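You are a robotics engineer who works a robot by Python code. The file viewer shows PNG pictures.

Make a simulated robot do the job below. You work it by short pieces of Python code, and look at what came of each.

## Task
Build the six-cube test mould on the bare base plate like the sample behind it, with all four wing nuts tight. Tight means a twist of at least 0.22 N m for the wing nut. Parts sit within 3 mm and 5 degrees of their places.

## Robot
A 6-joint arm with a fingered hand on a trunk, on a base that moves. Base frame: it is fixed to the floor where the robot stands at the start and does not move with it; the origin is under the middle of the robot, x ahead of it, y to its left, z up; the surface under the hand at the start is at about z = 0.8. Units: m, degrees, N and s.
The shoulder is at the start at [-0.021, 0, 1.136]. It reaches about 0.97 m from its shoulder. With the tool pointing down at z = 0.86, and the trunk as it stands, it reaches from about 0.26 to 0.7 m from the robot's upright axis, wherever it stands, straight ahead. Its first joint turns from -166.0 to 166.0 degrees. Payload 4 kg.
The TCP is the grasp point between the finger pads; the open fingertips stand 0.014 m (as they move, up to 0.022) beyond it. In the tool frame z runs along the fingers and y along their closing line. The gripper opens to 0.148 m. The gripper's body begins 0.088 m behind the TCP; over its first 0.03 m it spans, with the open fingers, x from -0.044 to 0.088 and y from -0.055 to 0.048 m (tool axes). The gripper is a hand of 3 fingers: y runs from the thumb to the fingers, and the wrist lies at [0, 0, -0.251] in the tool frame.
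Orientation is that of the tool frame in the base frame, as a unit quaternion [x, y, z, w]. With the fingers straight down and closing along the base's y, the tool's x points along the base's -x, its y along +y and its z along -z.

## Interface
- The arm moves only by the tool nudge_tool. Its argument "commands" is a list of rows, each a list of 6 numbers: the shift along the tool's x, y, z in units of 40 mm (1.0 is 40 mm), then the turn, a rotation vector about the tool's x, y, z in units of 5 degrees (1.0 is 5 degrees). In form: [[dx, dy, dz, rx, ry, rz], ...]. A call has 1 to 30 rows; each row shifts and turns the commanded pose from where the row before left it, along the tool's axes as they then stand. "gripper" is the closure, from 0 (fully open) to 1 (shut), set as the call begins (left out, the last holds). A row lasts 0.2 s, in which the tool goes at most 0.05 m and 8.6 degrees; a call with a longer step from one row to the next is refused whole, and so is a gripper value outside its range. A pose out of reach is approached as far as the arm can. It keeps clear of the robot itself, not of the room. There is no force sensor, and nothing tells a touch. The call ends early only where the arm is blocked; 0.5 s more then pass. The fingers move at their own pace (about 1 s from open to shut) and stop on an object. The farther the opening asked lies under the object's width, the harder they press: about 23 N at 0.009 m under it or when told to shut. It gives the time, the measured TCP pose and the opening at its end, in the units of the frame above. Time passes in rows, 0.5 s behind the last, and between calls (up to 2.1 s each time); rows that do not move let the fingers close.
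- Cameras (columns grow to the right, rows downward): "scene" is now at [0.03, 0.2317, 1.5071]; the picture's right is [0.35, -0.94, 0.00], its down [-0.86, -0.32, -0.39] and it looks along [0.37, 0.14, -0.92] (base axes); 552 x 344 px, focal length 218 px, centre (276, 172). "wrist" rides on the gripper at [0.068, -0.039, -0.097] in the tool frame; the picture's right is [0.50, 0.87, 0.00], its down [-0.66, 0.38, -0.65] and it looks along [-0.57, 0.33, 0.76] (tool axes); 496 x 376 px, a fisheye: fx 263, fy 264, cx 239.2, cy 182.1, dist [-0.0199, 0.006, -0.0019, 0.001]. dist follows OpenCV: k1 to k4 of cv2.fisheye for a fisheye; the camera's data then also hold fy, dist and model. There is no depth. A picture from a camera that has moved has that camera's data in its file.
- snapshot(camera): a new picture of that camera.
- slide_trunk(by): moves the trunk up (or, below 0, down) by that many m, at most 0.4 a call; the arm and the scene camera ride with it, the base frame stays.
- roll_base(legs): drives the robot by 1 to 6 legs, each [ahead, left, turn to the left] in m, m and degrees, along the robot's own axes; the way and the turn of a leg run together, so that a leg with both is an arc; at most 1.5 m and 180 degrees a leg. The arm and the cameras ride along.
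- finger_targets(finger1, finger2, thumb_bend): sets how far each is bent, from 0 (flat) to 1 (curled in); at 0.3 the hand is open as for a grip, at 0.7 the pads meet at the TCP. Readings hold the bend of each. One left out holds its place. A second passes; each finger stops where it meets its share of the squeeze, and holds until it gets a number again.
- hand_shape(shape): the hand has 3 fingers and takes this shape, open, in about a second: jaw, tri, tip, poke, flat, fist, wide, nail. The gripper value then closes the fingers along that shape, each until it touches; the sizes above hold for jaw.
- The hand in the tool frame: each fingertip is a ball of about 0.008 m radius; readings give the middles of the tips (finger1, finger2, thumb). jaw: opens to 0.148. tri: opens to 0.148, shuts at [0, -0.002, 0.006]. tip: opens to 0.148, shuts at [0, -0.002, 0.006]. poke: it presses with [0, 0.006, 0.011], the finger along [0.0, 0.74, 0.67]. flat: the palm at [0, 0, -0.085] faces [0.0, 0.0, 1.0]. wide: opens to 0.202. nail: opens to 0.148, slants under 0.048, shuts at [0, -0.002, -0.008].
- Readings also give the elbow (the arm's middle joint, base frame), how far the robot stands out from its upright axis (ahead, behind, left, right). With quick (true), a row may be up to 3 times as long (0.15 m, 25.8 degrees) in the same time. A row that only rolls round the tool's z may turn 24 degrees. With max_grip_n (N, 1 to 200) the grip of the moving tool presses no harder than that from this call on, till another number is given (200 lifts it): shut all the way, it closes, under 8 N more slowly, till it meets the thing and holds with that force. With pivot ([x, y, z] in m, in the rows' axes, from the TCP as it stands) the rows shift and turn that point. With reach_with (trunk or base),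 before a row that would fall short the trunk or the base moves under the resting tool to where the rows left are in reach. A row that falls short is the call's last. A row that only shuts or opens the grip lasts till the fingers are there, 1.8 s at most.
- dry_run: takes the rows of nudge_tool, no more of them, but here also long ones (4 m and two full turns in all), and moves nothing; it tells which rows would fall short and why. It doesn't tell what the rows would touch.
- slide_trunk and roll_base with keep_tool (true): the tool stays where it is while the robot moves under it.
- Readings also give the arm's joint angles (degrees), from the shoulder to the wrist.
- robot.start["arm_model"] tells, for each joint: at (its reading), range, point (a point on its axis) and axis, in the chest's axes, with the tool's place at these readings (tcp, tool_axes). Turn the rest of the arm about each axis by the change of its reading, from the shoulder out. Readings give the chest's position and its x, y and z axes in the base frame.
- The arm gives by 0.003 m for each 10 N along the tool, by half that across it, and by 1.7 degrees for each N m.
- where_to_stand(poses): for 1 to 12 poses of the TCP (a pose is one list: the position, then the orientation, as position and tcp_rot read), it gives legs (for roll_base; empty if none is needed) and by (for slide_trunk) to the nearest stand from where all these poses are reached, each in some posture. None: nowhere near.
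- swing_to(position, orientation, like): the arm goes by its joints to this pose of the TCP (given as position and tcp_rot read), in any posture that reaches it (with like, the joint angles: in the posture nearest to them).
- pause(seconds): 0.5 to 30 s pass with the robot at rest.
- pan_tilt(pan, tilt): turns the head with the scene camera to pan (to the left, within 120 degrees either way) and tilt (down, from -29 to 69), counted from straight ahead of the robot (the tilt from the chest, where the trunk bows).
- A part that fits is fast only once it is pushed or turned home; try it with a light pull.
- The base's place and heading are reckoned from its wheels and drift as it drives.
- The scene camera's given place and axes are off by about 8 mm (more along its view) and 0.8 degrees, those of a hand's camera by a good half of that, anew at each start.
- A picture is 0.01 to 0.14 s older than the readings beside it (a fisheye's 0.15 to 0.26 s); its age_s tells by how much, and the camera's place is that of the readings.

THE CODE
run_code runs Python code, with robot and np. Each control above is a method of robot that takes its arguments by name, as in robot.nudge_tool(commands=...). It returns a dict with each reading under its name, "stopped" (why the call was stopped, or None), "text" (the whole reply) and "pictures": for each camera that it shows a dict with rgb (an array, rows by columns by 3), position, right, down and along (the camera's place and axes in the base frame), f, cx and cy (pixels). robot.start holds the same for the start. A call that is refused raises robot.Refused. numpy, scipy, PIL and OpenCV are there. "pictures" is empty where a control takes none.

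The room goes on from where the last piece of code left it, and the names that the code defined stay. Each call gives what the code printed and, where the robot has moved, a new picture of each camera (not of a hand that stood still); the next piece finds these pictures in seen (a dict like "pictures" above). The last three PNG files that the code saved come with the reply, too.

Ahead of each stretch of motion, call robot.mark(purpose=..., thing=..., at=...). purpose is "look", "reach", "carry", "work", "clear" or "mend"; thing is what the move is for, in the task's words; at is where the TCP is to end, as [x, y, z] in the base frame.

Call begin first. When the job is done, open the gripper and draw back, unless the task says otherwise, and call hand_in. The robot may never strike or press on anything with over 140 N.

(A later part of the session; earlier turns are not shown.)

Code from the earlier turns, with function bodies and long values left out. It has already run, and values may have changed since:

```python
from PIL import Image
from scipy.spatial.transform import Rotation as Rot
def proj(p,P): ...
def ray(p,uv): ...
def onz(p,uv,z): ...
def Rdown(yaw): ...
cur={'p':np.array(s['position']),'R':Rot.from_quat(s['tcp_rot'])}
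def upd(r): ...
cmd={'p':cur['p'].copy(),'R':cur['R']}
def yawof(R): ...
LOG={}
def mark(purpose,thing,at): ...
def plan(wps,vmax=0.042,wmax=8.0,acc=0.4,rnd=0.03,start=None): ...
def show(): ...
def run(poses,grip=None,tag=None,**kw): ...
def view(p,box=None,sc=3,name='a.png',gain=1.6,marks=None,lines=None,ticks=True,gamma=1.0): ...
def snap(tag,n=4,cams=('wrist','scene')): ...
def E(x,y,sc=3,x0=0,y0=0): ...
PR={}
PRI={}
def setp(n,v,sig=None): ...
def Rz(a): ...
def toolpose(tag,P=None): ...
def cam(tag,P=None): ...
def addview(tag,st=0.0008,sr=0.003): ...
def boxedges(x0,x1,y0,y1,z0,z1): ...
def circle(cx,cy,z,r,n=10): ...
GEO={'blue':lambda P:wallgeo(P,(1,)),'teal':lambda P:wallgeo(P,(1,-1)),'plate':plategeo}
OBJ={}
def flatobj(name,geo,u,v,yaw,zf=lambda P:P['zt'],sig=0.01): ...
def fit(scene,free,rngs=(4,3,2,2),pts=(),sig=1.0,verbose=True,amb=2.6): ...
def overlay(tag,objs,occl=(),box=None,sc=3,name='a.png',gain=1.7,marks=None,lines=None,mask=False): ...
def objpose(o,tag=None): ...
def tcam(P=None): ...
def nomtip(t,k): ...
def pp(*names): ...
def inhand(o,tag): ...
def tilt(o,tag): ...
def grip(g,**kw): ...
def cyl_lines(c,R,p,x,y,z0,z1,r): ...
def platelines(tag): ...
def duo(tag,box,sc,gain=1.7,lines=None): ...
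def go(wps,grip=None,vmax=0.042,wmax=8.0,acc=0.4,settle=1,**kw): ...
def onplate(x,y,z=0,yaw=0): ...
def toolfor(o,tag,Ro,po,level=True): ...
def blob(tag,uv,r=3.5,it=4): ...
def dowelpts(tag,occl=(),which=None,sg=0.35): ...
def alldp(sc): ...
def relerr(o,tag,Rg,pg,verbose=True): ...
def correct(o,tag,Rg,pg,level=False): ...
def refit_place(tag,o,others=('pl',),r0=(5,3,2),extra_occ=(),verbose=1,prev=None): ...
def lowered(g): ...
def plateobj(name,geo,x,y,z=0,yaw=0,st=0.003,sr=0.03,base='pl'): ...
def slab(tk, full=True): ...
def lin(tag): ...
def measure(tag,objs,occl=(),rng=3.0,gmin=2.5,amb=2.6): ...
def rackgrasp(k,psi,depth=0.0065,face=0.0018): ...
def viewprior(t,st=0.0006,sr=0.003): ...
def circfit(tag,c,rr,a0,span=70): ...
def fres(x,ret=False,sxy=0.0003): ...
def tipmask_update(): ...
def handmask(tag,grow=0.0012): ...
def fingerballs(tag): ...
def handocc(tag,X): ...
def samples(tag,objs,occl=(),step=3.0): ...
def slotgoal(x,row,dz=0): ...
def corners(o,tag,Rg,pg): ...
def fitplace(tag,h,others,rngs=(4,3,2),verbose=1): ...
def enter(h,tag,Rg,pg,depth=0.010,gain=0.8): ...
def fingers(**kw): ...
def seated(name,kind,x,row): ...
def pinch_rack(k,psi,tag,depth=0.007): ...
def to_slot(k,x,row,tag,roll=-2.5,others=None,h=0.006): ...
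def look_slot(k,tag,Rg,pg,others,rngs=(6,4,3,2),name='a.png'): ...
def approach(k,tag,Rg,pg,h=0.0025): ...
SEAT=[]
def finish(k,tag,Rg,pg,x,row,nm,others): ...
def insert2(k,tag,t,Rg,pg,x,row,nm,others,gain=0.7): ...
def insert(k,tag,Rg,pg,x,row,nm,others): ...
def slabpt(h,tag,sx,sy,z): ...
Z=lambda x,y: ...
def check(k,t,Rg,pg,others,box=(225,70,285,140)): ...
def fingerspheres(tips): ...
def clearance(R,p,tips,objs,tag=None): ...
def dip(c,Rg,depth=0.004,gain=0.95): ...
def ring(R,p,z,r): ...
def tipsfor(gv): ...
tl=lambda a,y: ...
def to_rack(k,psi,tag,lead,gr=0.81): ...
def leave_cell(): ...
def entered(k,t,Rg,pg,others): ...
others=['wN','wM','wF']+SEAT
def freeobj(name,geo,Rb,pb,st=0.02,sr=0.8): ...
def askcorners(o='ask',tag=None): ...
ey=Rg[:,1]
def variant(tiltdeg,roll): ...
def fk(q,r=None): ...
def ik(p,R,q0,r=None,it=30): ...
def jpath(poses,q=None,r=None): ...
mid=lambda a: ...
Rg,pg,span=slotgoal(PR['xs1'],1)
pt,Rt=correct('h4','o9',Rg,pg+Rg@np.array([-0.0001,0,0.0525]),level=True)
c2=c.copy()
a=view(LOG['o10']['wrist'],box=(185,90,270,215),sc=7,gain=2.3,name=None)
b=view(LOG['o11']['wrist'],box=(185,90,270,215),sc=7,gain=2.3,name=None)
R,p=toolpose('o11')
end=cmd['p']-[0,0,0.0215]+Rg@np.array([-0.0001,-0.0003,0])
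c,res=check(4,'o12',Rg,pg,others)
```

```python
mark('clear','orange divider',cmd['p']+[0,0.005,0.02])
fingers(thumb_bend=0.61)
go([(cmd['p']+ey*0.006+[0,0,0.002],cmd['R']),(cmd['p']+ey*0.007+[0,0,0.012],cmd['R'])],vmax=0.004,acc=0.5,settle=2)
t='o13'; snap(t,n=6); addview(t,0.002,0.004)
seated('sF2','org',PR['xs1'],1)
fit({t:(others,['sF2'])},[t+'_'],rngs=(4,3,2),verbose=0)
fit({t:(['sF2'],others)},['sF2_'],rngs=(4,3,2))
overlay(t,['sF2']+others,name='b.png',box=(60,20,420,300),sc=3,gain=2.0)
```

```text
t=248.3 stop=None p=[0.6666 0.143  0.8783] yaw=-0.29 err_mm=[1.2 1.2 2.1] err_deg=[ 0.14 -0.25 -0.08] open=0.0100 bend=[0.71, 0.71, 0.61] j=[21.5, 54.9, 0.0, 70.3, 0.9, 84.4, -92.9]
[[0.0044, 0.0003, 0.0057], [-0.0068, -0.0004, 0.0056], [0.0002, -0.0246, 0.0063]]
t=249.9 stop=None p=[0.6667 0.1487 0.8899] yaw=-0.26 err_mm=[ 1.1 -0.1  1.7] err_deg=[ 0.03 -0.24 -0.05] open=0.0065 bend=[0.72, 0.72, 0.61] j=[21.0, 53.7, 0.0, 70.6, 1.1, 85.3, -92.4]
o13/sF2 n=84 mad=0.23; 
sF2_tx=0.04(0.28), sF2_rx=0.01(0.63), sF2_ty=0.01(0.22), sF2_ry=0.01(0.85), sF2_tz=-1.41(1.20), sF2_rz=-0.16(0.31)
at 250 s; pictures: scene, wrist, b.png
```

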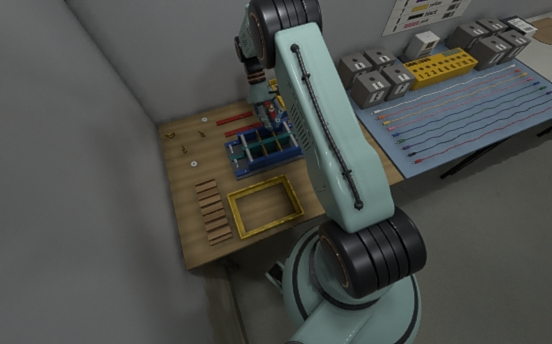

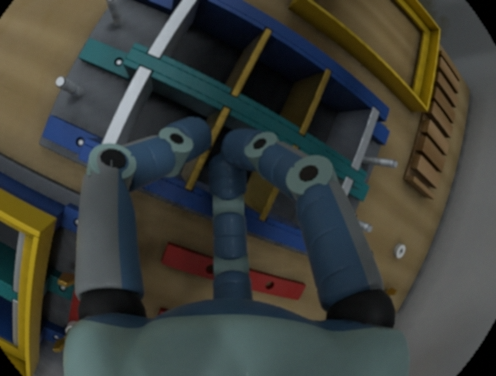

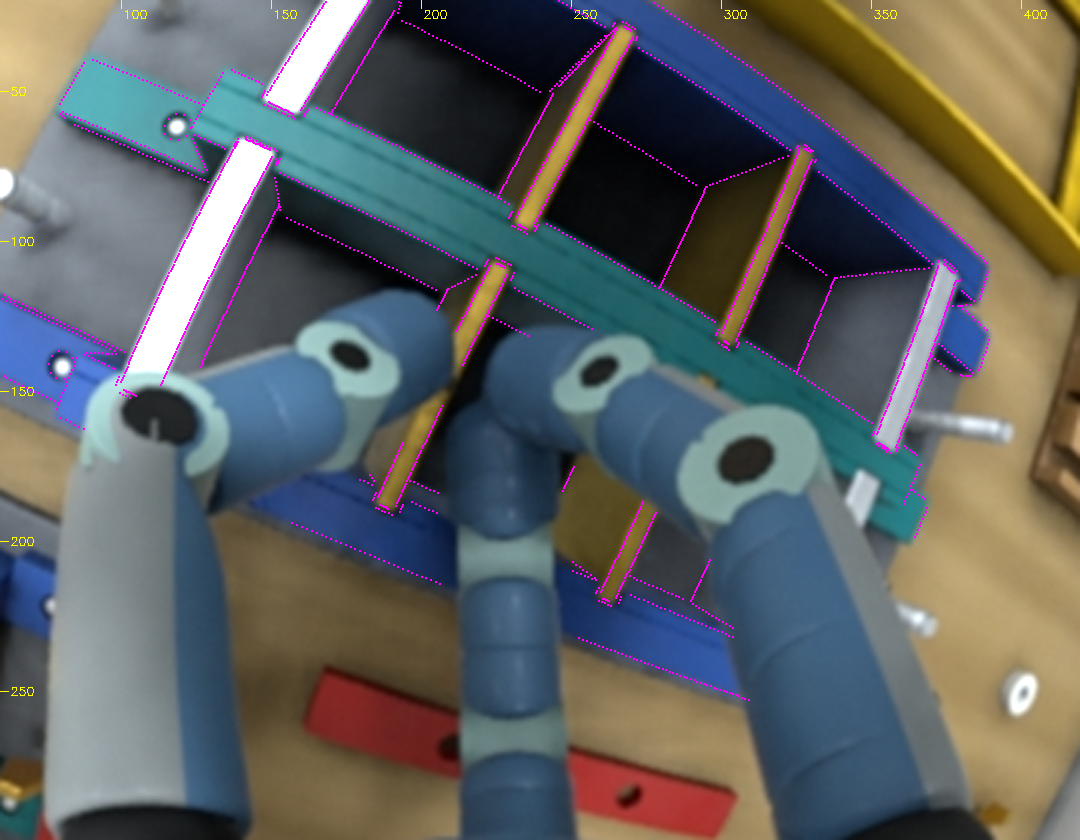

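```python
SEAT.append('sF2'); PR['sF2_tz']=0
setp('cL',0.0775,0.005); setp('cW',0.0105,0.003); setp('cT',0.008,0.004); setp('cr',0.004,0.001); setp('cx',0.0335,0.0005)
def bargeo(P):
    b=(-P['cL'],P['cL'],-P['cW'],P['cW'],0,P['cT'])
    e=boxedges(*b)+circle(P['cx'],0,P['cT'],P['cr'])+circle(-P['cx'],0,P['cT'],P['cr'])
    return np.array(e,float),np.array([b],float)
GEO['bar']=bargeo
c8=cam('j8')
for uv in [(923,121),(792,277),(1083,222),(962,351)]: print(onz(c8,E(*uv,2.6,20,0),0.808))
H=[onz(c8,E(*uv,2.6,20,0),0.808) for uv in [(923,121),(792,277),(1083,222),(962,351)]]
for nm,a,b in(('c1',H[0],H[1]),('c2',H[2],H[3])):
    m=(a+b)/2; d=a-b; flatobj(nm,'bar',m[0],m[1],np.degrees(np.arctan2(d[1],d[0])),sig=0.005)
overlay('j8',['c1','c2'],['wF'],box=(280,0,496,180),sc=5,gain=2.2,name='a.png')
overlay('k3',['c1','c2'],['wF','h1'],box=(140,120,310,260),sc=6,gain=2.2,name='b.png')
```

```text
[0.7612 0.2568 0.808 ]
[0.7605 0.1907 0.808 ]
[0.8312 0.2729 0.808 ]
[0.8307 0.2066 0.808 ]
at 250 s; pictures: a.png, b.png
```

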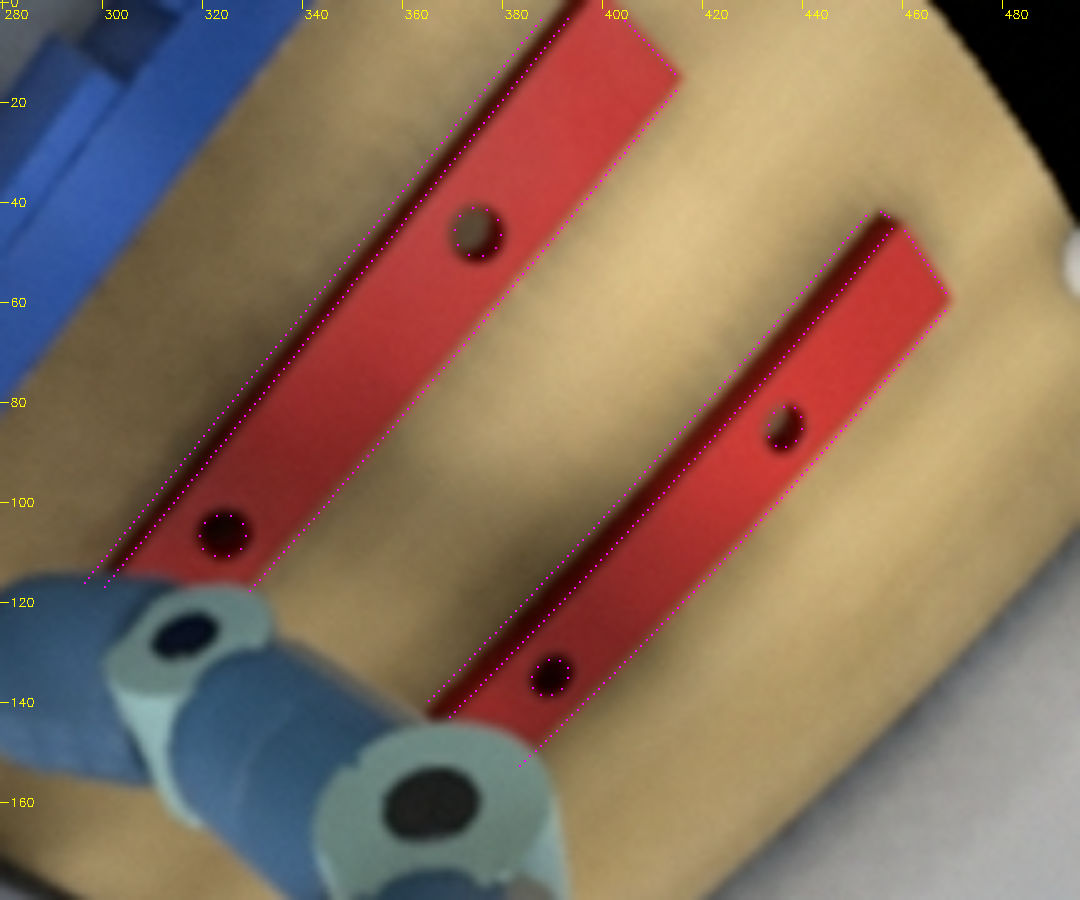

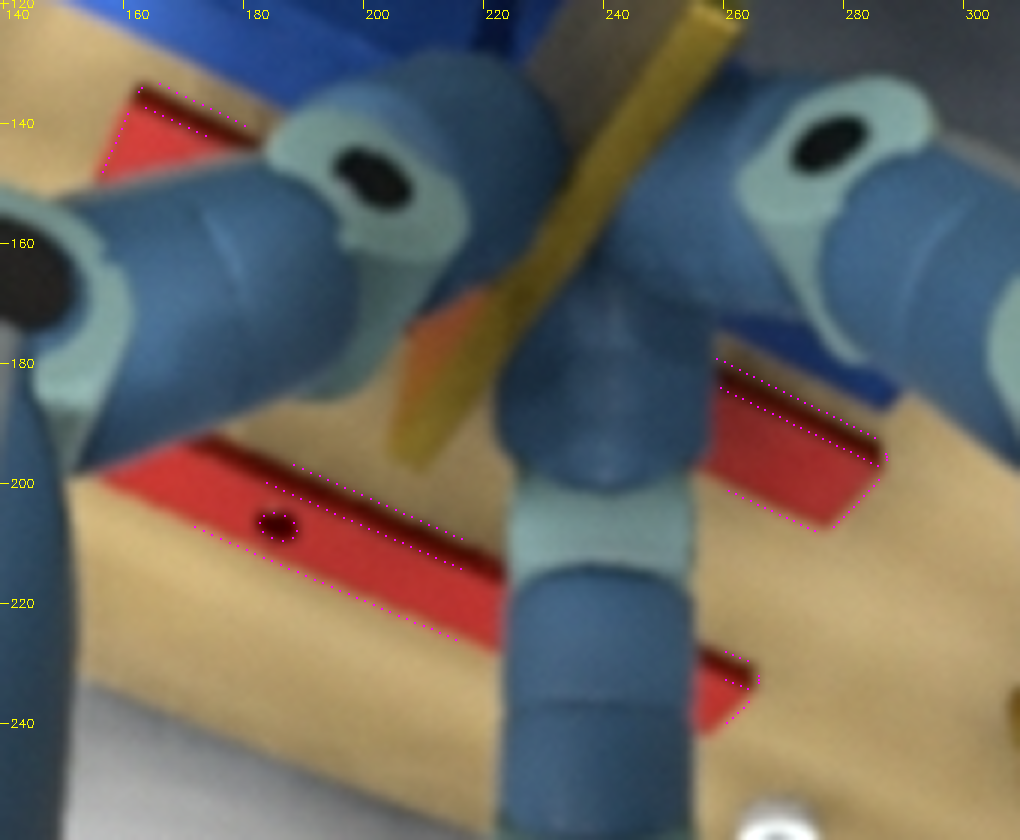

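```python
occ={'j5':['hb2'],'j6':['hb2'],'j8':['wF'],'k3':['wF','h1'],'n3':['wF','h3'],'o3':['wF','h4'],'o10':['wF','h4'],'o13':['wF'],'m3':['wF','h2']}
setp('cz',0.0,0.0015)
for nm in('c1','c2'):
    OBJ[nm]=('bar',lambda P,tag,nm=nm:(Rz(P[nm+'_a']),np.array([P[nm+'_u'],P[nm+'_v'],P['zt']+P['cz']])))
fit({t:(['c1','c2'],o) for t,o in occ.items()},['c1_','c2_','cL','cW','cT','cr','cz'],rngs=(3,2,1.5),verbose=True)
ims=[view(cam('j7'),box=(255,225,320,290),sc=9,gain=2.6,name=None),view(cam('j8'),box=(255,190,320,255),sc=9,gain=2.4,name=None)]
ims2=[view(cam('k3'),box=(55,135,120,200),sc=9,gain=2.4,name=None),view(cam('n3'),box=(145,190,210,255),sc=9,gain=2.6,name=None)]
Image.fromarray(np.vstack([np.hstack(ims),np.hstack(ims2)])).save('a.png')
```

```text
j5/c1 n=76 mad=0.31; j5/c2 n=179 mad=0.22; j6/c1 n=205 mad=0.94; j6/c2 n=198 mad=0.88; j8/c1 n=167 mad=0.14; j8/c2 n=156 mad=0.30; k3/c1 n=52 mad=0.45; k3/c2 n=58 mad=0.47; n3/c1 n=42 mad=0.15; n3/c2 n=79 mad=0.12; o3/c1 n=47 mad=0.24; o3/c2 n=82 mad=0.44; o10/c1 n=117 mad=0.48; o10/c2 n=5 mad=0.70; o13/c1 n=112 mad=0.64; m3/c1 n=68 mad=0.11; m3/c2 n=56 mad=0.43; 
c1_tx=0.02(0.60), c1_ty=0.04(0.60), c1_tz=-0.22(0.60), c1_rx=0.00(0.17), c1_ry=0.00(0.17), c1_rz=0.00(0.17), cL=78.82(0.20), cW=10.13(0.06), cT=8.26(0.17), cr=4.81(0.10), c1_u=761.68(0.16), c1_v=223.86(0.14), c1_a=89.30(0.08), c2_u=832.33(0.25), c2_v=240.05(0.18), c2_a=89.60(0.10), cz=-0.71(0.31)
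at 250 s; pictures: a.png
```

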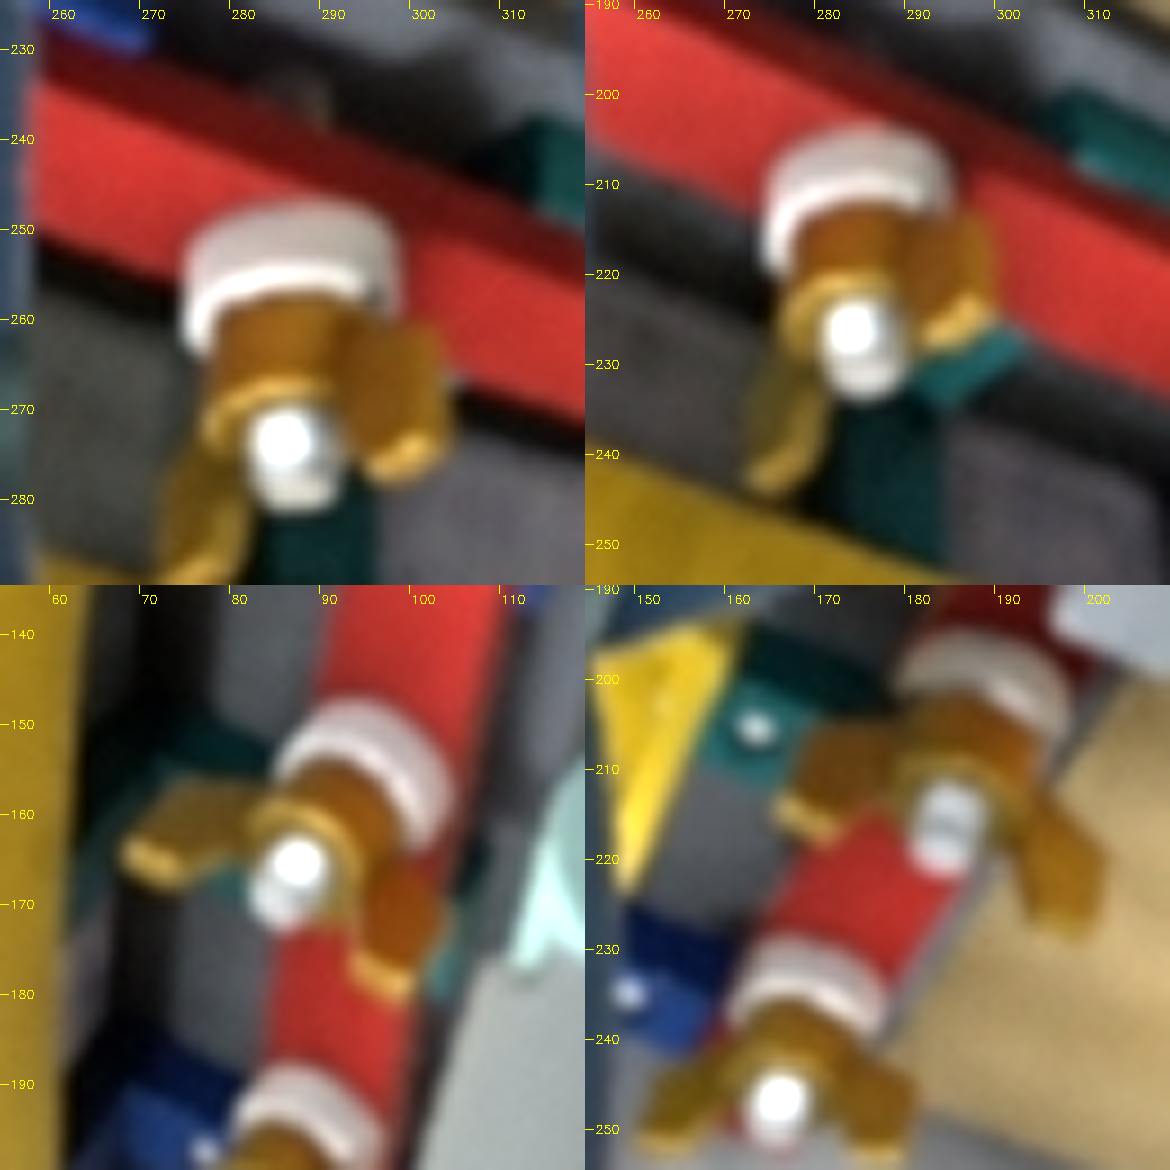

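```python
for a,b in(('c1','barA'),('c2','barB')):
    for s in('_u','_v','_a'): setp(b+s,PR[a+s],0.004 if s!='_a' else 0.05); del PR[a+s]
    del OBJ[a]; OBJ[b]=('bar',lambda P,tag,nm=b:(Rz(P[nm+'_a']),np.array([P[nm+'_u'],P[nm+'_v'],P['zt']])))
PR['cT']=0.008
pp('sr','sh','sx','sy','pT','hf')
def studpos(sx,sy,z=0): return onplate(sx*PR['sx'],sy*PR['sy'],z)[1]
cands=[]
for t in LOG:
    if t+'_tx' not in PR or 'wrist' not in LOG[t]: continue
    c=cam(t)
    for sx in(-1,1):
        for sy in(-1,1):
            a,b=proj(c,studpos(sx,sy)),proj(c,studpos(sx,sy,PR['sh'])); d=np.linalg.norm(studpos(sx,sy,0.035)-c['position'])
            if all(15<x[0]<480 and 15<x[1]<360 for x in(a,b)) and not handocc(t,np.array([studpos(sx,sy,0.02),studpos(sx,sy,0.046)])).any(): cands.append((d,np.linalg.norm(a-b),t,sx,sy,(a+b)/2))
cands.sort(key=lambda x:-x[1]); print([(round(x[0],3),round(x[1]),x[2:5]) for x in cands[:12]])
ims=[view(cam(x[2]),box=(x[5][0]-32,x[5][1]-32,x[5][0]+32,x[5][1]+32),sc=6,gain=1.5,name=None) for x in cands[:14] if 33<x[5][0]<463 and 33<x[5][1]<343][:6]
Image.fromarray(np.vstack([np.hstack(ims[:3]),np.hstack(ims[3:6])])).save('a.png')
```

```text
hf=11.90, pT=9.65, sx=137.00, sy=33.50, sh=46.00, sr=3.00
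[(np.float64(0.207), 49, ('t1', 1, -1)), (np.float64(0.186), 47, ('k6r', -1, -1)), (np.float64(0.167), 47, ('o6', 1, 1)), (np.float64(0.167), 46, ('o5r', 1, 1)), (np.float64(0.186), 46, ('o7', 1, 1)), (np.float64(0.205), 46, ('p2', -1, 1)), (np.float64(0.187), 45, ('o8', 1, 1)), (np.float64(0.229), 44, ('o6', -1, -1)), (np.float64(0.229), 44, ('o5r', -1, -1)), (np.float64(0.232), 44, ('o7', -1, -1)), (np.float64(0.202), 43, ('p1', -1, 1)), (np.float64(0.249), 43, ('g1b', 1, -1))]
at 250 s; pictures: a.png
```

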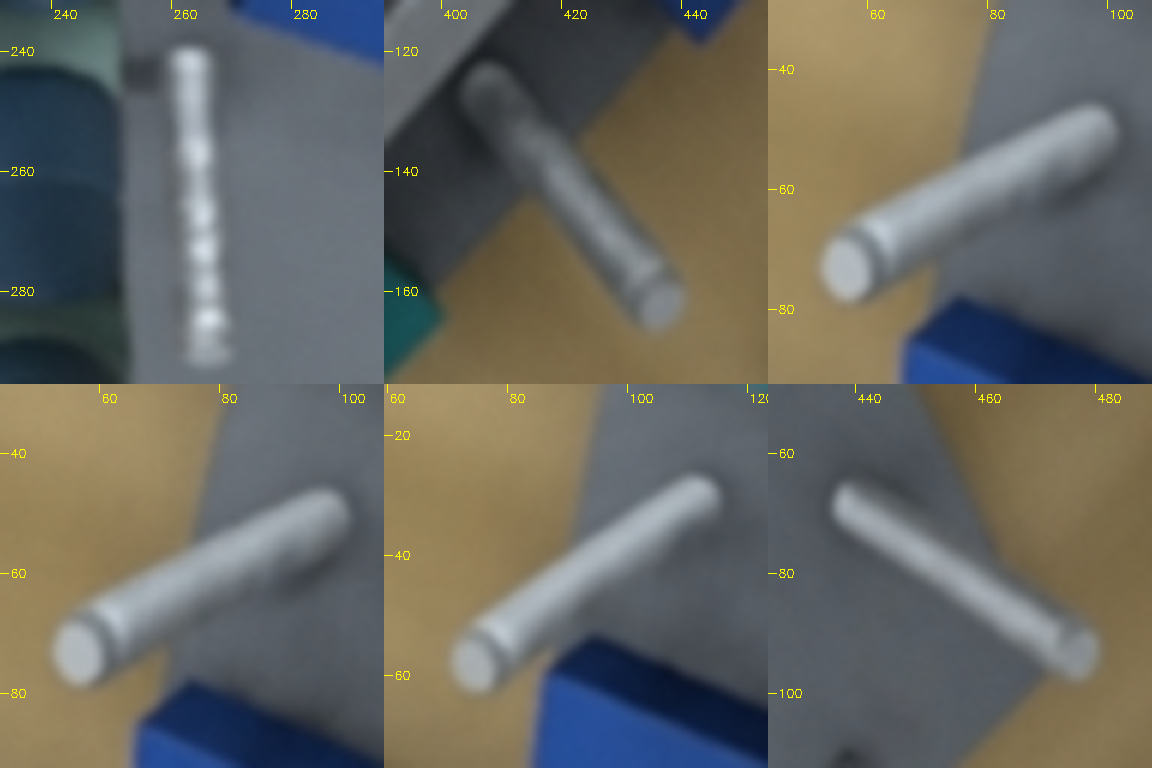

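```python
print(cur['r']["joints allow a turn about the tool's z of"])
RA,pA=objpose('barA'); RBb,pB=objpose('barB')
def reachchk(p,psi,q0=None):
    q=np.array(cur['r']['joint angles'],float); p0,R0_=cmd['p'],cmd['R']; y0=yawof(R0_); 
    q,e=ik(p0+[0,0,0.02],Rdown(y0),q)
    for a in np.linspace(0,1,14)[1:]: q,e=ik(p0+(np.array(p)-p0)*a,Rdown(y0+(psi-y0)*a),q)
    return q.round(1),round(e,4)
print('A +89',reachchk(pA+[0,0,0.012],89.3),reachchk(pA+[0,0,0.09],89.3))
print('A -90',reachchk(pA+[0,0,0.012],-90.7))
print('B -90',reachchk(pB+[0,0,0.012],-90.4))
print('right',reachchk(onplate(0.137,0,0.03)[1],-1)); print('left',reachchk(onplate(-0.137,0,0.03)[1],-181))
for psi in(89.3,-90.7):
    R=Rdown(psi); print(psi,clearance(R.as_matrix(),pA+[0,0,0.014]-R.apply([0,-0.005,0]),tipsfor(0.74),['wF','barA']))
```

```text
[260.0, -80.0]
A +89 (array([  13.6,   50.1,    0. ,   84.7,    2.6,   38.5, -175.5]), np.float64(0.0)) (array([  13.8,   41.8,    0. ,   85.9,    2.3,   45.5, -175.3]), np.float64(0.0))
A -90 (array([13.6, 50.1,  0. , 84.7,  2.6, 38.5,  4.5]), np.float64(0.0))
B -90 (array([12.8, 59.8,  0. , 62.5,  2. , 51. ,  5.8]), np.float64(0.0))
right (array([  36.6,   37.2,    0. ,  111.8,    9.5,   25.8, -114.6]), np.float64(0.0))
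left (array([  2.7,  36.1,   0. , 111.1,   0.7,  25.9, 107. ]), np.float64(0.0))
89.3 {('wF', 0): np.float64(15.2), ('wF', 1): np.float64(15.9), ('wF', 2): np.float64(70.1), ('barA', 0): np.float64(-0.6), ('barA', 1): np.float64(-0.6), ('barA', 2): np.float64(3.0)}
-90.7 {('wF', 0): np.float64(63.9), ('wF', 1): np.float64(66.7), ('wF', 2): np.float64(-1.8), ('barA', 0): np.float64(-0.6), ('barA', 1): np.float64(-0.6), ('barA', 2): np.float64(3.0)}
at 250 s; pictures: none, as the robot has not moved
```

```python
RtA=Rdown(84.5); gA=pA+[0,0,0.008]
mark('reach','red clamp bar',gA)
p0=cmd['p'].copy(); hov=pA+np.array([0.004,0,0.088])
mid=lambda a:Rot.from_rotvec((RtA*cmd['R'].inv()).as_rotvec()*a)*cmd['R']
wps=[(p0+[0.012,0.008,0.014],mid(0.12)),(hov+[-0.015,-0.012,0.01],mid(0.8)),(hov,RtA)]
print(jpath(plan(wps)).round(0)[::3]); 
go(wps,acc=0.35,settle=0)
r=robot.hand_shape(shape='nail'); upd(r); show(); print(r['fingertips'],r['shape'])
snap('A1'); addview('A1',0.002,0.004)
fit({'A1':(others+['barA'],[])},['A1_'],rngs=(5,4,3,2),verbose=1)
overlay('A1',others+['barA'],name='a.png',sc=2.4,gain=2.0)
```

```text
[[  20.   53.    0.   71.    0.   84.  -95.    0.]
 [  17.   49.    0.   74.   -3.   77. -111.    0.]
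 [  14.   46.    0.   77.   -4.   67. -130.    0.]
 [  13.   44.    0.   81.   -3.   55. -151.    0.]
 [  14.   43.    0.   85.    2.   46. -170.    0.]]
t=253.1 stop=None p=[0.7686 0.2249 0.8908] yaw=84.69 err_mm=[2.9 1.  2.8] err_deg=[ 0.04 -0.25  0.19] open=0.0064 bend=[0.72, 0.72, 0.61] j=[13.9, 42.6, 0.0, 84.3, 2.3, 46.2, -170.7]
t=254.0 stop=None p=[0.7685 0.2248 0.891 ] yaw=84.52 err_mm=[2.8 0.9 3. ] err_deg=[ 0.14 -0.18  0.02] open=0.1429 bend=[0.33, 0.32, 0.32] j=[13.9, 42.5, 0.0, 84.3, 2.3, 46.1, -170.6]
[[0.0646, 0.0386, 0.0097], [-0.0672, 0.0387, 0.0085], [-0.0008, -0.0787, 0.0069]] nail
A1/wN n=81 mad=0.16; A1/wM n=138 mad=0.39; A1/wF n=217 mad=0.36; A1/sN1 n=25 mad=0.28; A1/sN2 n=66 mad=0.26; A1/sN3 n=2 mad=0.21; A1/sF0 n=51 mad=0.28; A1/sF3 n=59 mad=0.11; A1/barA n=202 mad=0.98;
at 254 s; pictures: scene, wrist, a.png
```

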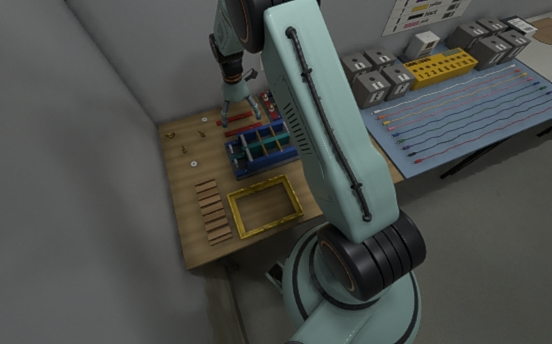

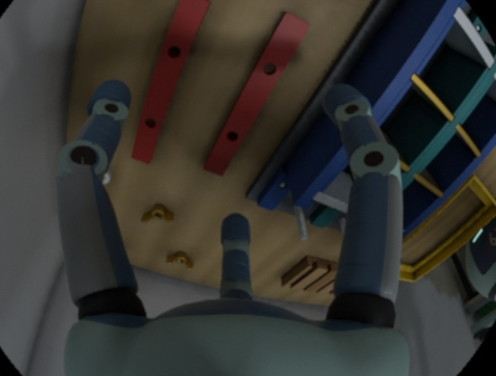

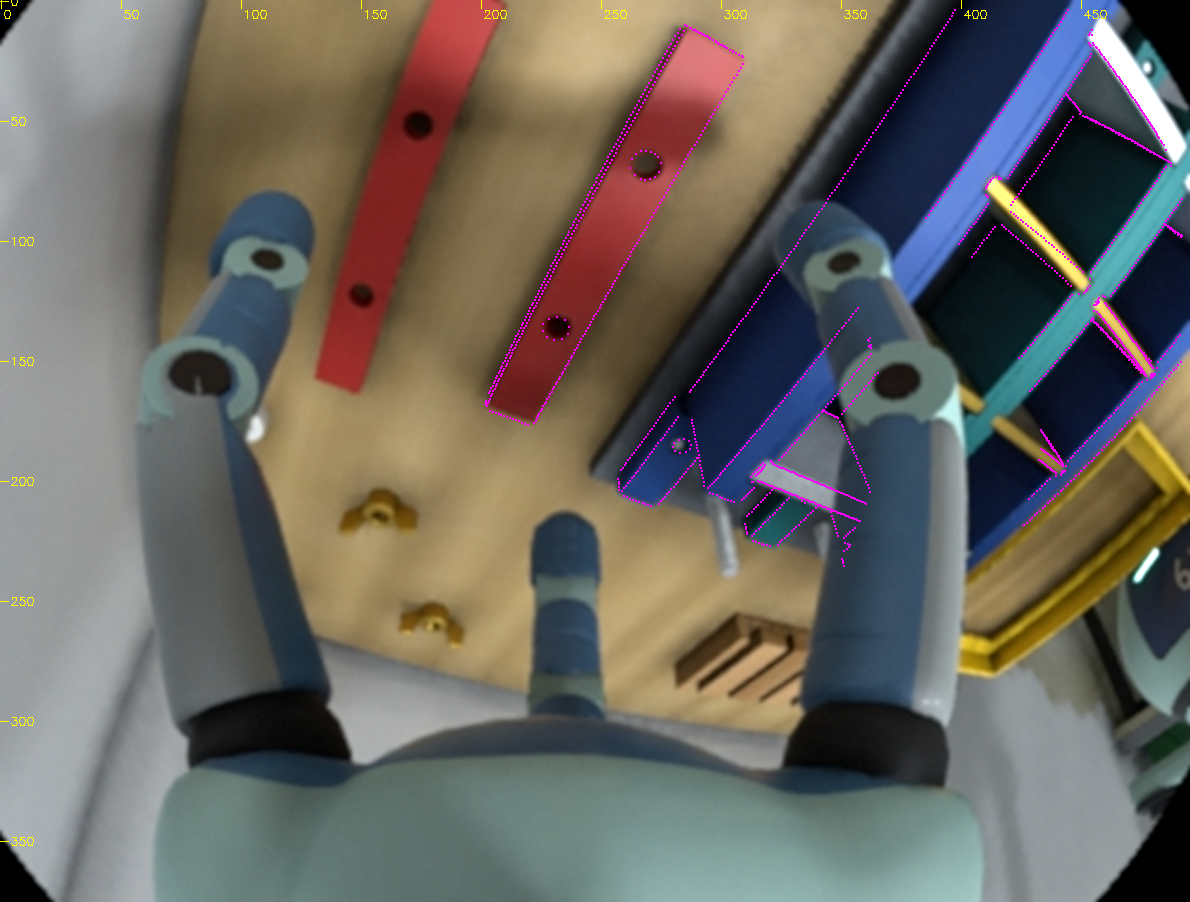

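```python
tgt=pA+np.array([0,0,0.042])-RtA.apply([0,-0.004,0])-np.array([0.0022,0.0005,0.002])
go([(cmd['p']+[-0.002,0,-0.006],RtA),(tgt,RtA)],grip=0.77,vmax=0.012,acc=0.2,settle=2,max_grip_n=8); print(cur['r']['fingertips'])
snap('A2'); addview('A2',0.002,0.004)
fit({'A2':(['wF','pl','barA','barB'],[])},['A2_'],rngs=(5,4,3,2),verbose=True)
overlay('A2',['wF','pl','barA','barB'],name='a.png',sc=2.4,gain=2.0,marks=[toolpose('A2')[1]+toolpose('A2')[0]@np.array(x) for x in cur['r']['fingertips']])
```

```text
t=256.4 stop=None p=[0.7572 0.2235 0.8422] yaw=84.52 err_mm=[ 1.7 -0.3  2.2] err_deg=[ 0.14 -0.18  0.02] open=0.0354 bend=[0.66, 0.66, 0.52] j=[13.8, 46.2, 0.0, 86.8, 2.5, 40.0, -170.9]
[[0.0204, 0.012, -0.0086], [-0.0204, 0.012, -0.0095], [0.0003, -0.0284, -0.0083]]
A2/wF n=174 mad=0.24; A2/pl n=126 mad=0.76; A2/barA n=247 mad=0.70; A2/barB n=116 mad=1.64; 
A2_tx=0.79(0.13), A2_ty=-1.12(0.17), A2_tz=0.13(0.18), A2_rx=0.17(0.12), A2_ry=1.01(0.09), A2_rz=-0.14(0.10)
at 256 s; pictures: scene, wrist, a.png
```

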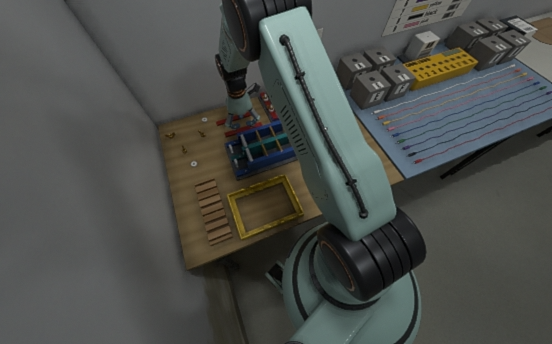

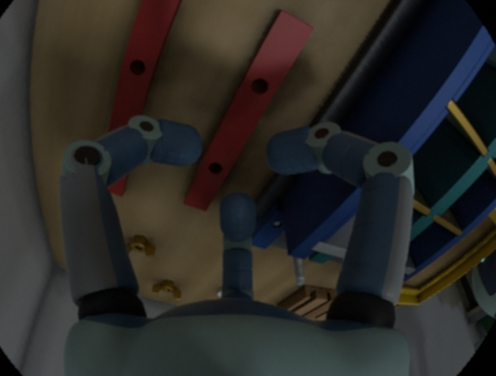

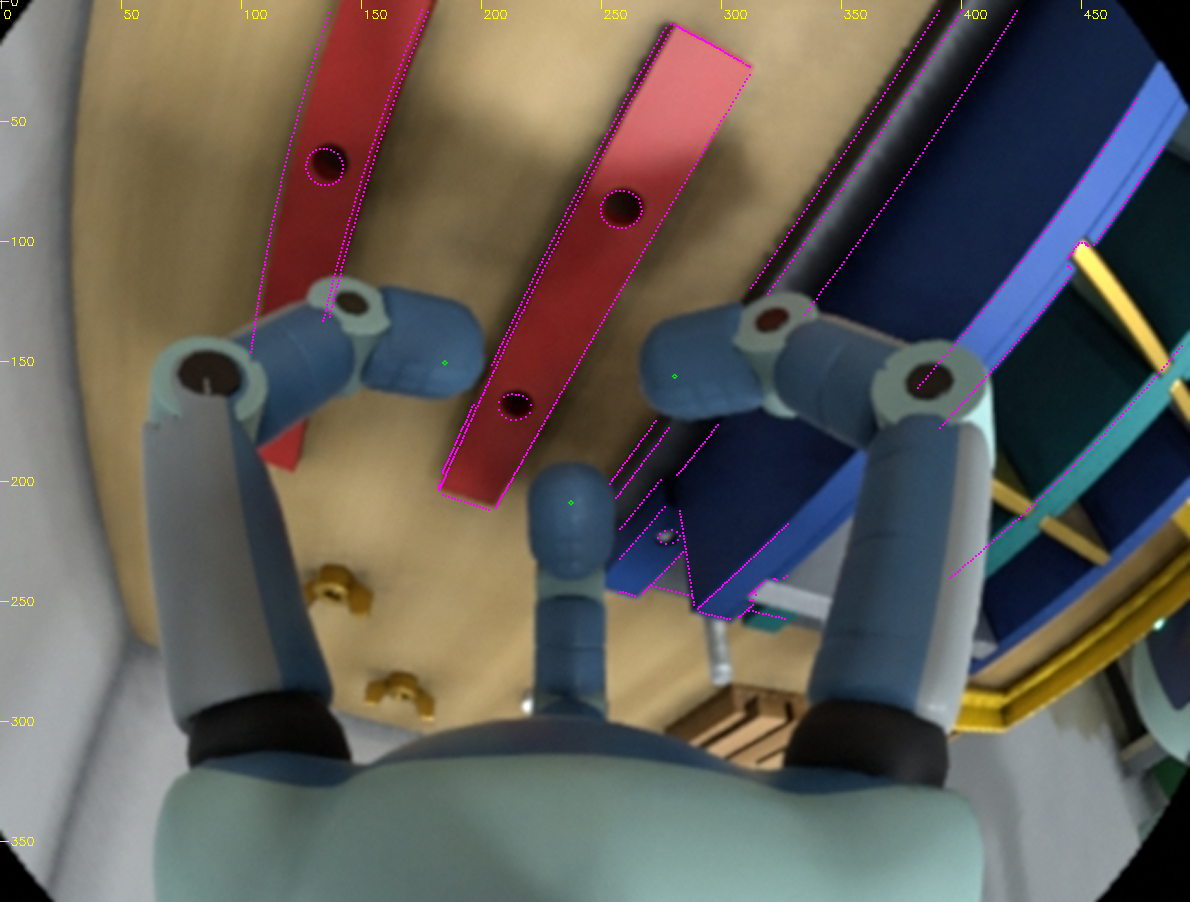

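```python
def fingerjoint(k,uv,half=0.008):
    """3D point (tool frame) of a joint's side cap seen at uv"""
    q=tcam(); d=ray(q,np.array(uv,float)); a=np.radians([30,150,-90][k]); e=np.array([np.cos(a),np.sin(a),0]); n=np.array([-e[1],e[0],0])
    s=np.sign(n@q['position']); t=(s*half-n@q['position'])/(n@d); X=q['position']+t*d
    return (X@e*1000).round(1),(X[2]*1000).round(1)
for nm,k,uv in [('thumb D',2,(146.3,126)),('thumb K',2,(87,155.5)),('f1 D',0,(321.7,133)),('f1 K',0,(387,158.5))]: print(nm,fingerjoint(k,uv),fingerjoint(k,uv,0.010))
print('jaw g=.68',[fingerjoint(k,uv) for k,uv in[(2,(163,134)),(2,(99,157)),(0,(321,124)),(0,(369,160))]])
for t in('A1','A2'):
    for k in 'xyz': PRI[t+'_r'+k]=(0,0.002); PRI[t+'_t'+k]=(0,0.0012); PR[t+'_r'+k]=0; PR[t+'_t'+k]=0
for t in('A1','A2'): fit({t:(['wF','pl','wM'],[])},[t+'_'],rngs=(4,3,2),verbose=True)
fit({'A1':(['barA','barB'],['wF']),'A2':(['barA','barB'],['wF'])},['barA_','barB_'],rngs=(4,3,2),verbose=True)
overlay('A2',['wF','pl','barA','barB'],name='a.png',box=(90,0,420,260),sc=3.5,gain=2.2)
```

```text
thumb D (np.float64(49.2), np.float64(-13.9)) (np.float64(49.0), np.float64(-16.8))
thumb K (np.float64(63.0), np.float64(-44.2)) (np.float64(62.3), np.float64(-46.2))
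f1 D (np.float64(45.6), np.float64(-16.4)) (np.float64(45.5), np.float64(-19.3))
f1 K (np.float64(62.9), np.float64(-45.0)) (np.float64(62.2), np.float64(-47.0))
jaw g=.68 [(np.float64(41.1), np.float64(-14.3)), (np.float64(58.9), np.float64(-42.5)), (np.float64(47.1), np.float64(-9.8)), (np.float64(57.0), np.float64(-42.3))]
A1/wF n=219 mad=0.32; A1/pl n=169 mad=0.24; A1/wM n=155 mad=0.22; 
A1_tx=-0.97(0.15), A1_ty=-0.86(0.30), A1_tz=-1.50(0.24), A1_rx=-0.02(0.08), A1_ry=0.12(0.08), A1_rz=0.02(0.07)
A2/wF n=174 mad=0.26; A2/pl n=101 mad=0.36; A2/wM n=145 mad=0.24; 
A2_tx=-1.20(0.15), A2_ty=0.49(0.26), A2_tz=-1.27(0.19), A2_rx=-0.02(0.08), A2_ry=0.08(0.07), A2_rz=-0.02(0.08)
A1/barA n=195 mad=0.86; A1/barB n=192 mad=0.67; A2/barA n=229 mad=0.89; A2/barB n=112 mad=0.45; 
barA_u=760.49(0.09), barA_v=223.36(0.26), barA_a=89.39(0.11), barB_u=829.42(0.11), barB_v=239.82(0.26), barB_a=89.80(0.12)
at 256 s; pictures: a.png
```

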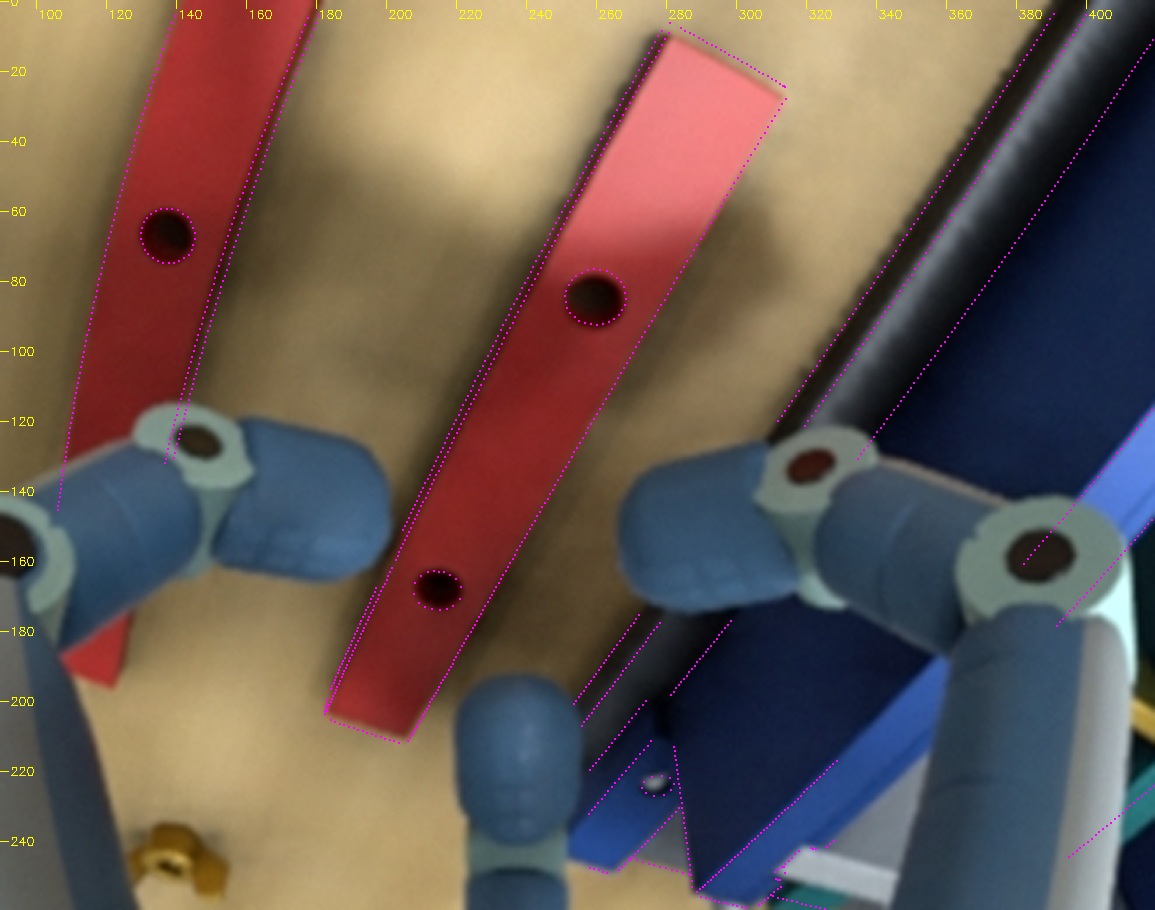

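```python
for nm in('barA','barB'):
    OBJ[nm]=('bar',lambda P,tag,nm=nm:(Rz(P[nm+'_a']),np.array([P[nm+'_u'],P[nm+'_v'],P['zt']+P['cz']])))
setp('cz',0,0.001)
W=['wN','wM','wF','pl']
sc={'A1':(['barA','barB']+W,SEAT),'A2':(['barA','barB']+W,SEAT),'j8':(['barA','barB']+W,SEAT[:4]),'o13':(['barA']+W,SEAT),'o10':(['barA']+W,SEAT[:7]+['h4']),'k3':(['barA','barB']+W,SEAT[:4]+['h1']),'n3':(['barA','barB']+W,SEAT[:6]+['h3'])}
fit(sc,['barA_','barB_','cL','cW','cT','cr','cz']+[t+'_' for t in sc],rngs=(3,2,1.5),verbose=True)
overlay('A2',['wF','pl','barA','barB'],name='a.png',box=(90,0,420,260),sc=3.5,gain=2.2)
```

```text
A1/barA n=210 mad=0.41; A1/barB n=186 mad=0.30; A1/wN n=79 mad=0.15; A1/wM n=125 mad=0.32; A1/wF n=217 mad=0.31; A1/pl n=162 mad=0.35; A2/barA n=233 mad=0.35; A2/barB n=106 mad=0.18; A2/wN n=99 mad=0.13; A2/wM n=116 mad=0.23; A2/wF n=173 mad=0.25; A2/pl n=76 mad=0.26; j8/barA n=166 mad=0.08; j8/barB n=157 mad=0.09; j8/wN n=150 mad=0.12; j8/wM n=175 mad=0.42; j8/wF n=316 mad=0.30; j8/pl n=97 mad=0.15; o13/barA n=116 mad=0.24; o13/wN n=210 mad=0.16; o13/wM n=269 mad=0.68; o13/wF n=169 mad=0.34; o13/pl n=121 mad=0.42; o10/barA n=118 mad=0.29; o10/wN n=243 mad=0.15; o10/wM n=220 mad=0.67; o10/wF n=141 mad=0.45; o10/pl n=112 mad=0.52; k3/barA n=49 mad=0.16; k3/barB n=56 mad=0.12; k3/wN n=120 mad=0.29; k3/wM n=274 mad=0.30; k3/wF n=258 mad=0.13; k3/pl n=62 mad=0.29; n3/barA n=42 mad=0.11; n3/barB n=78 mad=0.13; n3/wN n=184 mad=0.17; n3/wM n=310 mad=0.42; n3/wF n=105 mad=0.25; n3/pl n=95 mad=0.32; 
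j8_tx=0.38(0.08), j8_ty=-0.00(0.18), j8_tz=-0.76(0.11), j8_rx=-0.08(0.08), j8_ry=0.14(0.06), j8_rz=-0.09(0.04), k3_tx=0.54(0.11), k3_ty=-1.00(0.25), k3_tz=0.38(0.16), k3_rx=0.03(0.09), k3_ry=0.20(0.07), k3_rz=-0.08(0.05), n3_tx=0.32(0.12), n3_ty=0.41(0.26), n3_tz=-0.64(0.23), n3_rx=0.03(0.10), n3_ry=0.41(0.07), n3_rz=-0.04(0.06), o10_tx=-0.48(0.15), o10_ty=-0.75(0.26), o10_tz=0.15(0.18), o10_rx=-0.13(0.10), o10_ry=0.11(0.10), o10_rz=-0.01(0.05), o13_tx=-0.08(0.11), o13_ty=-0.25(0.22), o13_tz=-0.01(0.14), o13_rx=-0.01(0.09), o13_ry=0.03(0.09), o13_rz=0.04(0.04), cL=77.52(0.18), cW=9.93(0.05), cT=8.31(0.20), cr=4.83(0.10), cz=-0.35(0.26), barA_u=760.48(0.10), barA_v=223.52(0.16), barA_a=89.37(0.07), barB_u=830.04(0.17), barB_v=239.48(0.24), barB_a=89.46(0.10), A1_tx=-0.48(0.13), A1_ty=-1.81(0.26), A1_tz=-0.78(0.21), A1_rx=0.06(0.07), A1_ry=0.12(0.06), A1_rz=-0.02(0.06), A2_tx=-0.96(0.12), A2_ty=-0.18(0.19), A2_tz=-0.92(0.14), A2_rx=0.05(0.07), A2_ry=0.09(0.05), A2_rz=-0.00(0.06)
at 256 s; pictures: a.png
```

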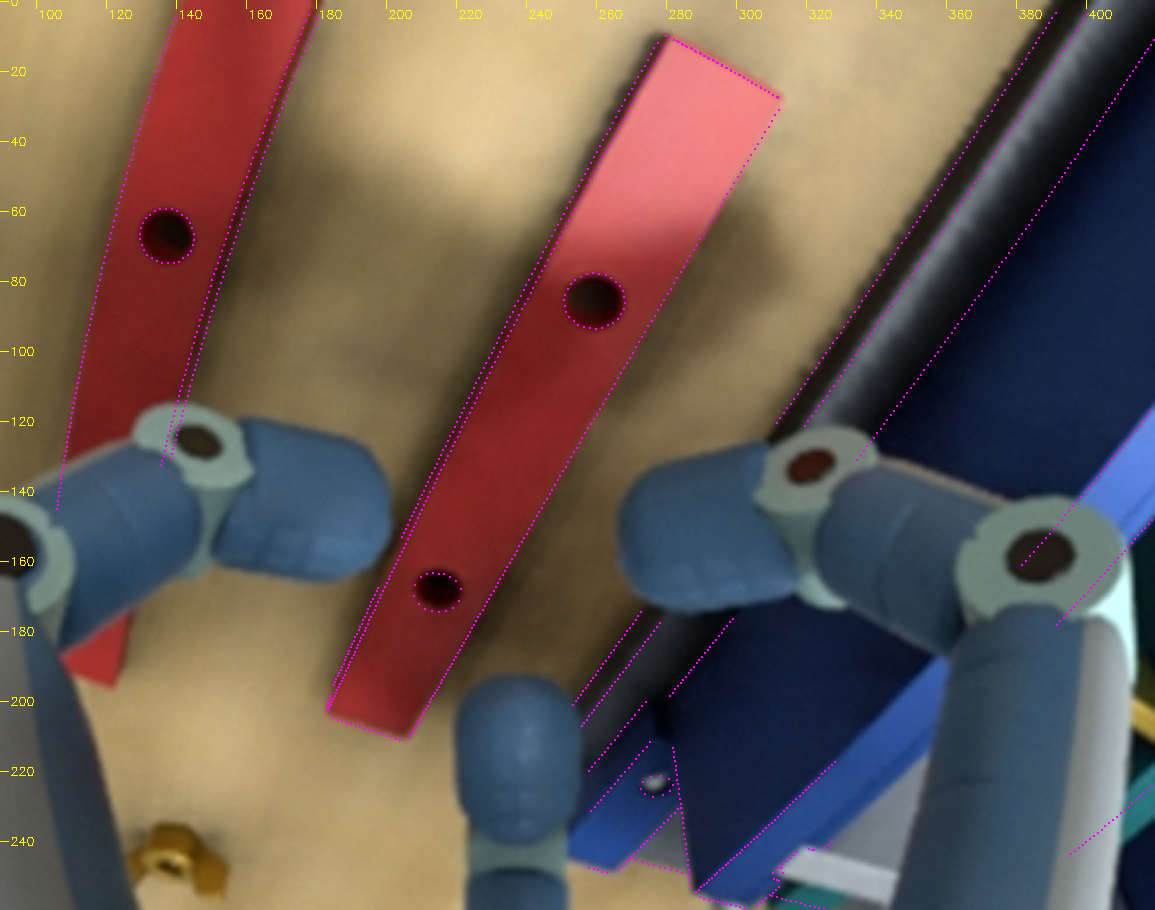

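```python
PR['cz']=0; PR['cT']=0.008
RA,pA=objpose('barA'); R,p=toolpose('A2'); off=p-cmd['p']; print(off*1000)
RtA=Rdown(85.4)
gA=pA-RtA.apply([0,-0.0078,0]); gc=gA-np.array([off[0],off[1],0.002])+[0,0,-0.001]
go([(gc+[0,0,0.025],RtA),(gc+[0,0,0.006],RtA)],grip=0.74,vmax=0.01,acc=0.35,settle=0) if False else None
ps=plan([(gc+[0,0,0.025],RtA),(gc+[0,0,0.005],RtA)],vmax=0.009,acc=0.4)+[(gc+[0,0,0.002],RtA),(gc,RtA),(gc,RtA),(gc,RtA)]
run(ps,grip=0.74,max_grip_n=8); print(cur['r']['fingertips'])
snap('A3'); addview('A3',0.002,0.002)
fit({'A3':(['wF','pl','barA','barB'],[])},['A3_'],rngs=(4,3,2),verbose=True); print(toolpose('A3')[1],cmd['p'],inhand('barA','A3')[1]*1000)
overlay('A3',['wF','pl','barA','barB'],name='a.png',box=(40,0,450,290),sc=2.9,gain=2.4)
```

```text
[ 2.7538 -0.7017  1.5642]
t=258.5 stop=None p=[0.7518 0.2256 0.8001] yaw=85.49 err_mm=[1.9 0.8 3.1] err_deg=[-0.02 -0.16  0.09] open=0.0370 bend=[0.64, 0.64, 0.53] j=[13.4, 50.3, 0.0, 87.1, 2.7, 35.6, -171.7]
[[0.0227, 0.0131, -0.0075], [-0.0231, 0.0132, -0.0079], [-0.0002, -0.0269, -0.0076]]
A3/wF n=128 mad=0.16; A3/pl n=86 mad=0.29; A3/barA n=271 mad=0.33; A3/barB n=123 mad=0.16; 
A3_tx=0.19(0.05), A3_ty=-0.03(0.08), A3_tz=-0.20(0.07), A3_rx=-0.01(0.06), A3_ry=0.14(0.07), A3_rz=-0.09(0.05)
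[0.7515 0.2249 0.7995] [0.75   0.2248 0.797 ] [ 0.6576 -9.0124 -0.5492]
at 259 s; pictures: scene, wrist, a.png
```

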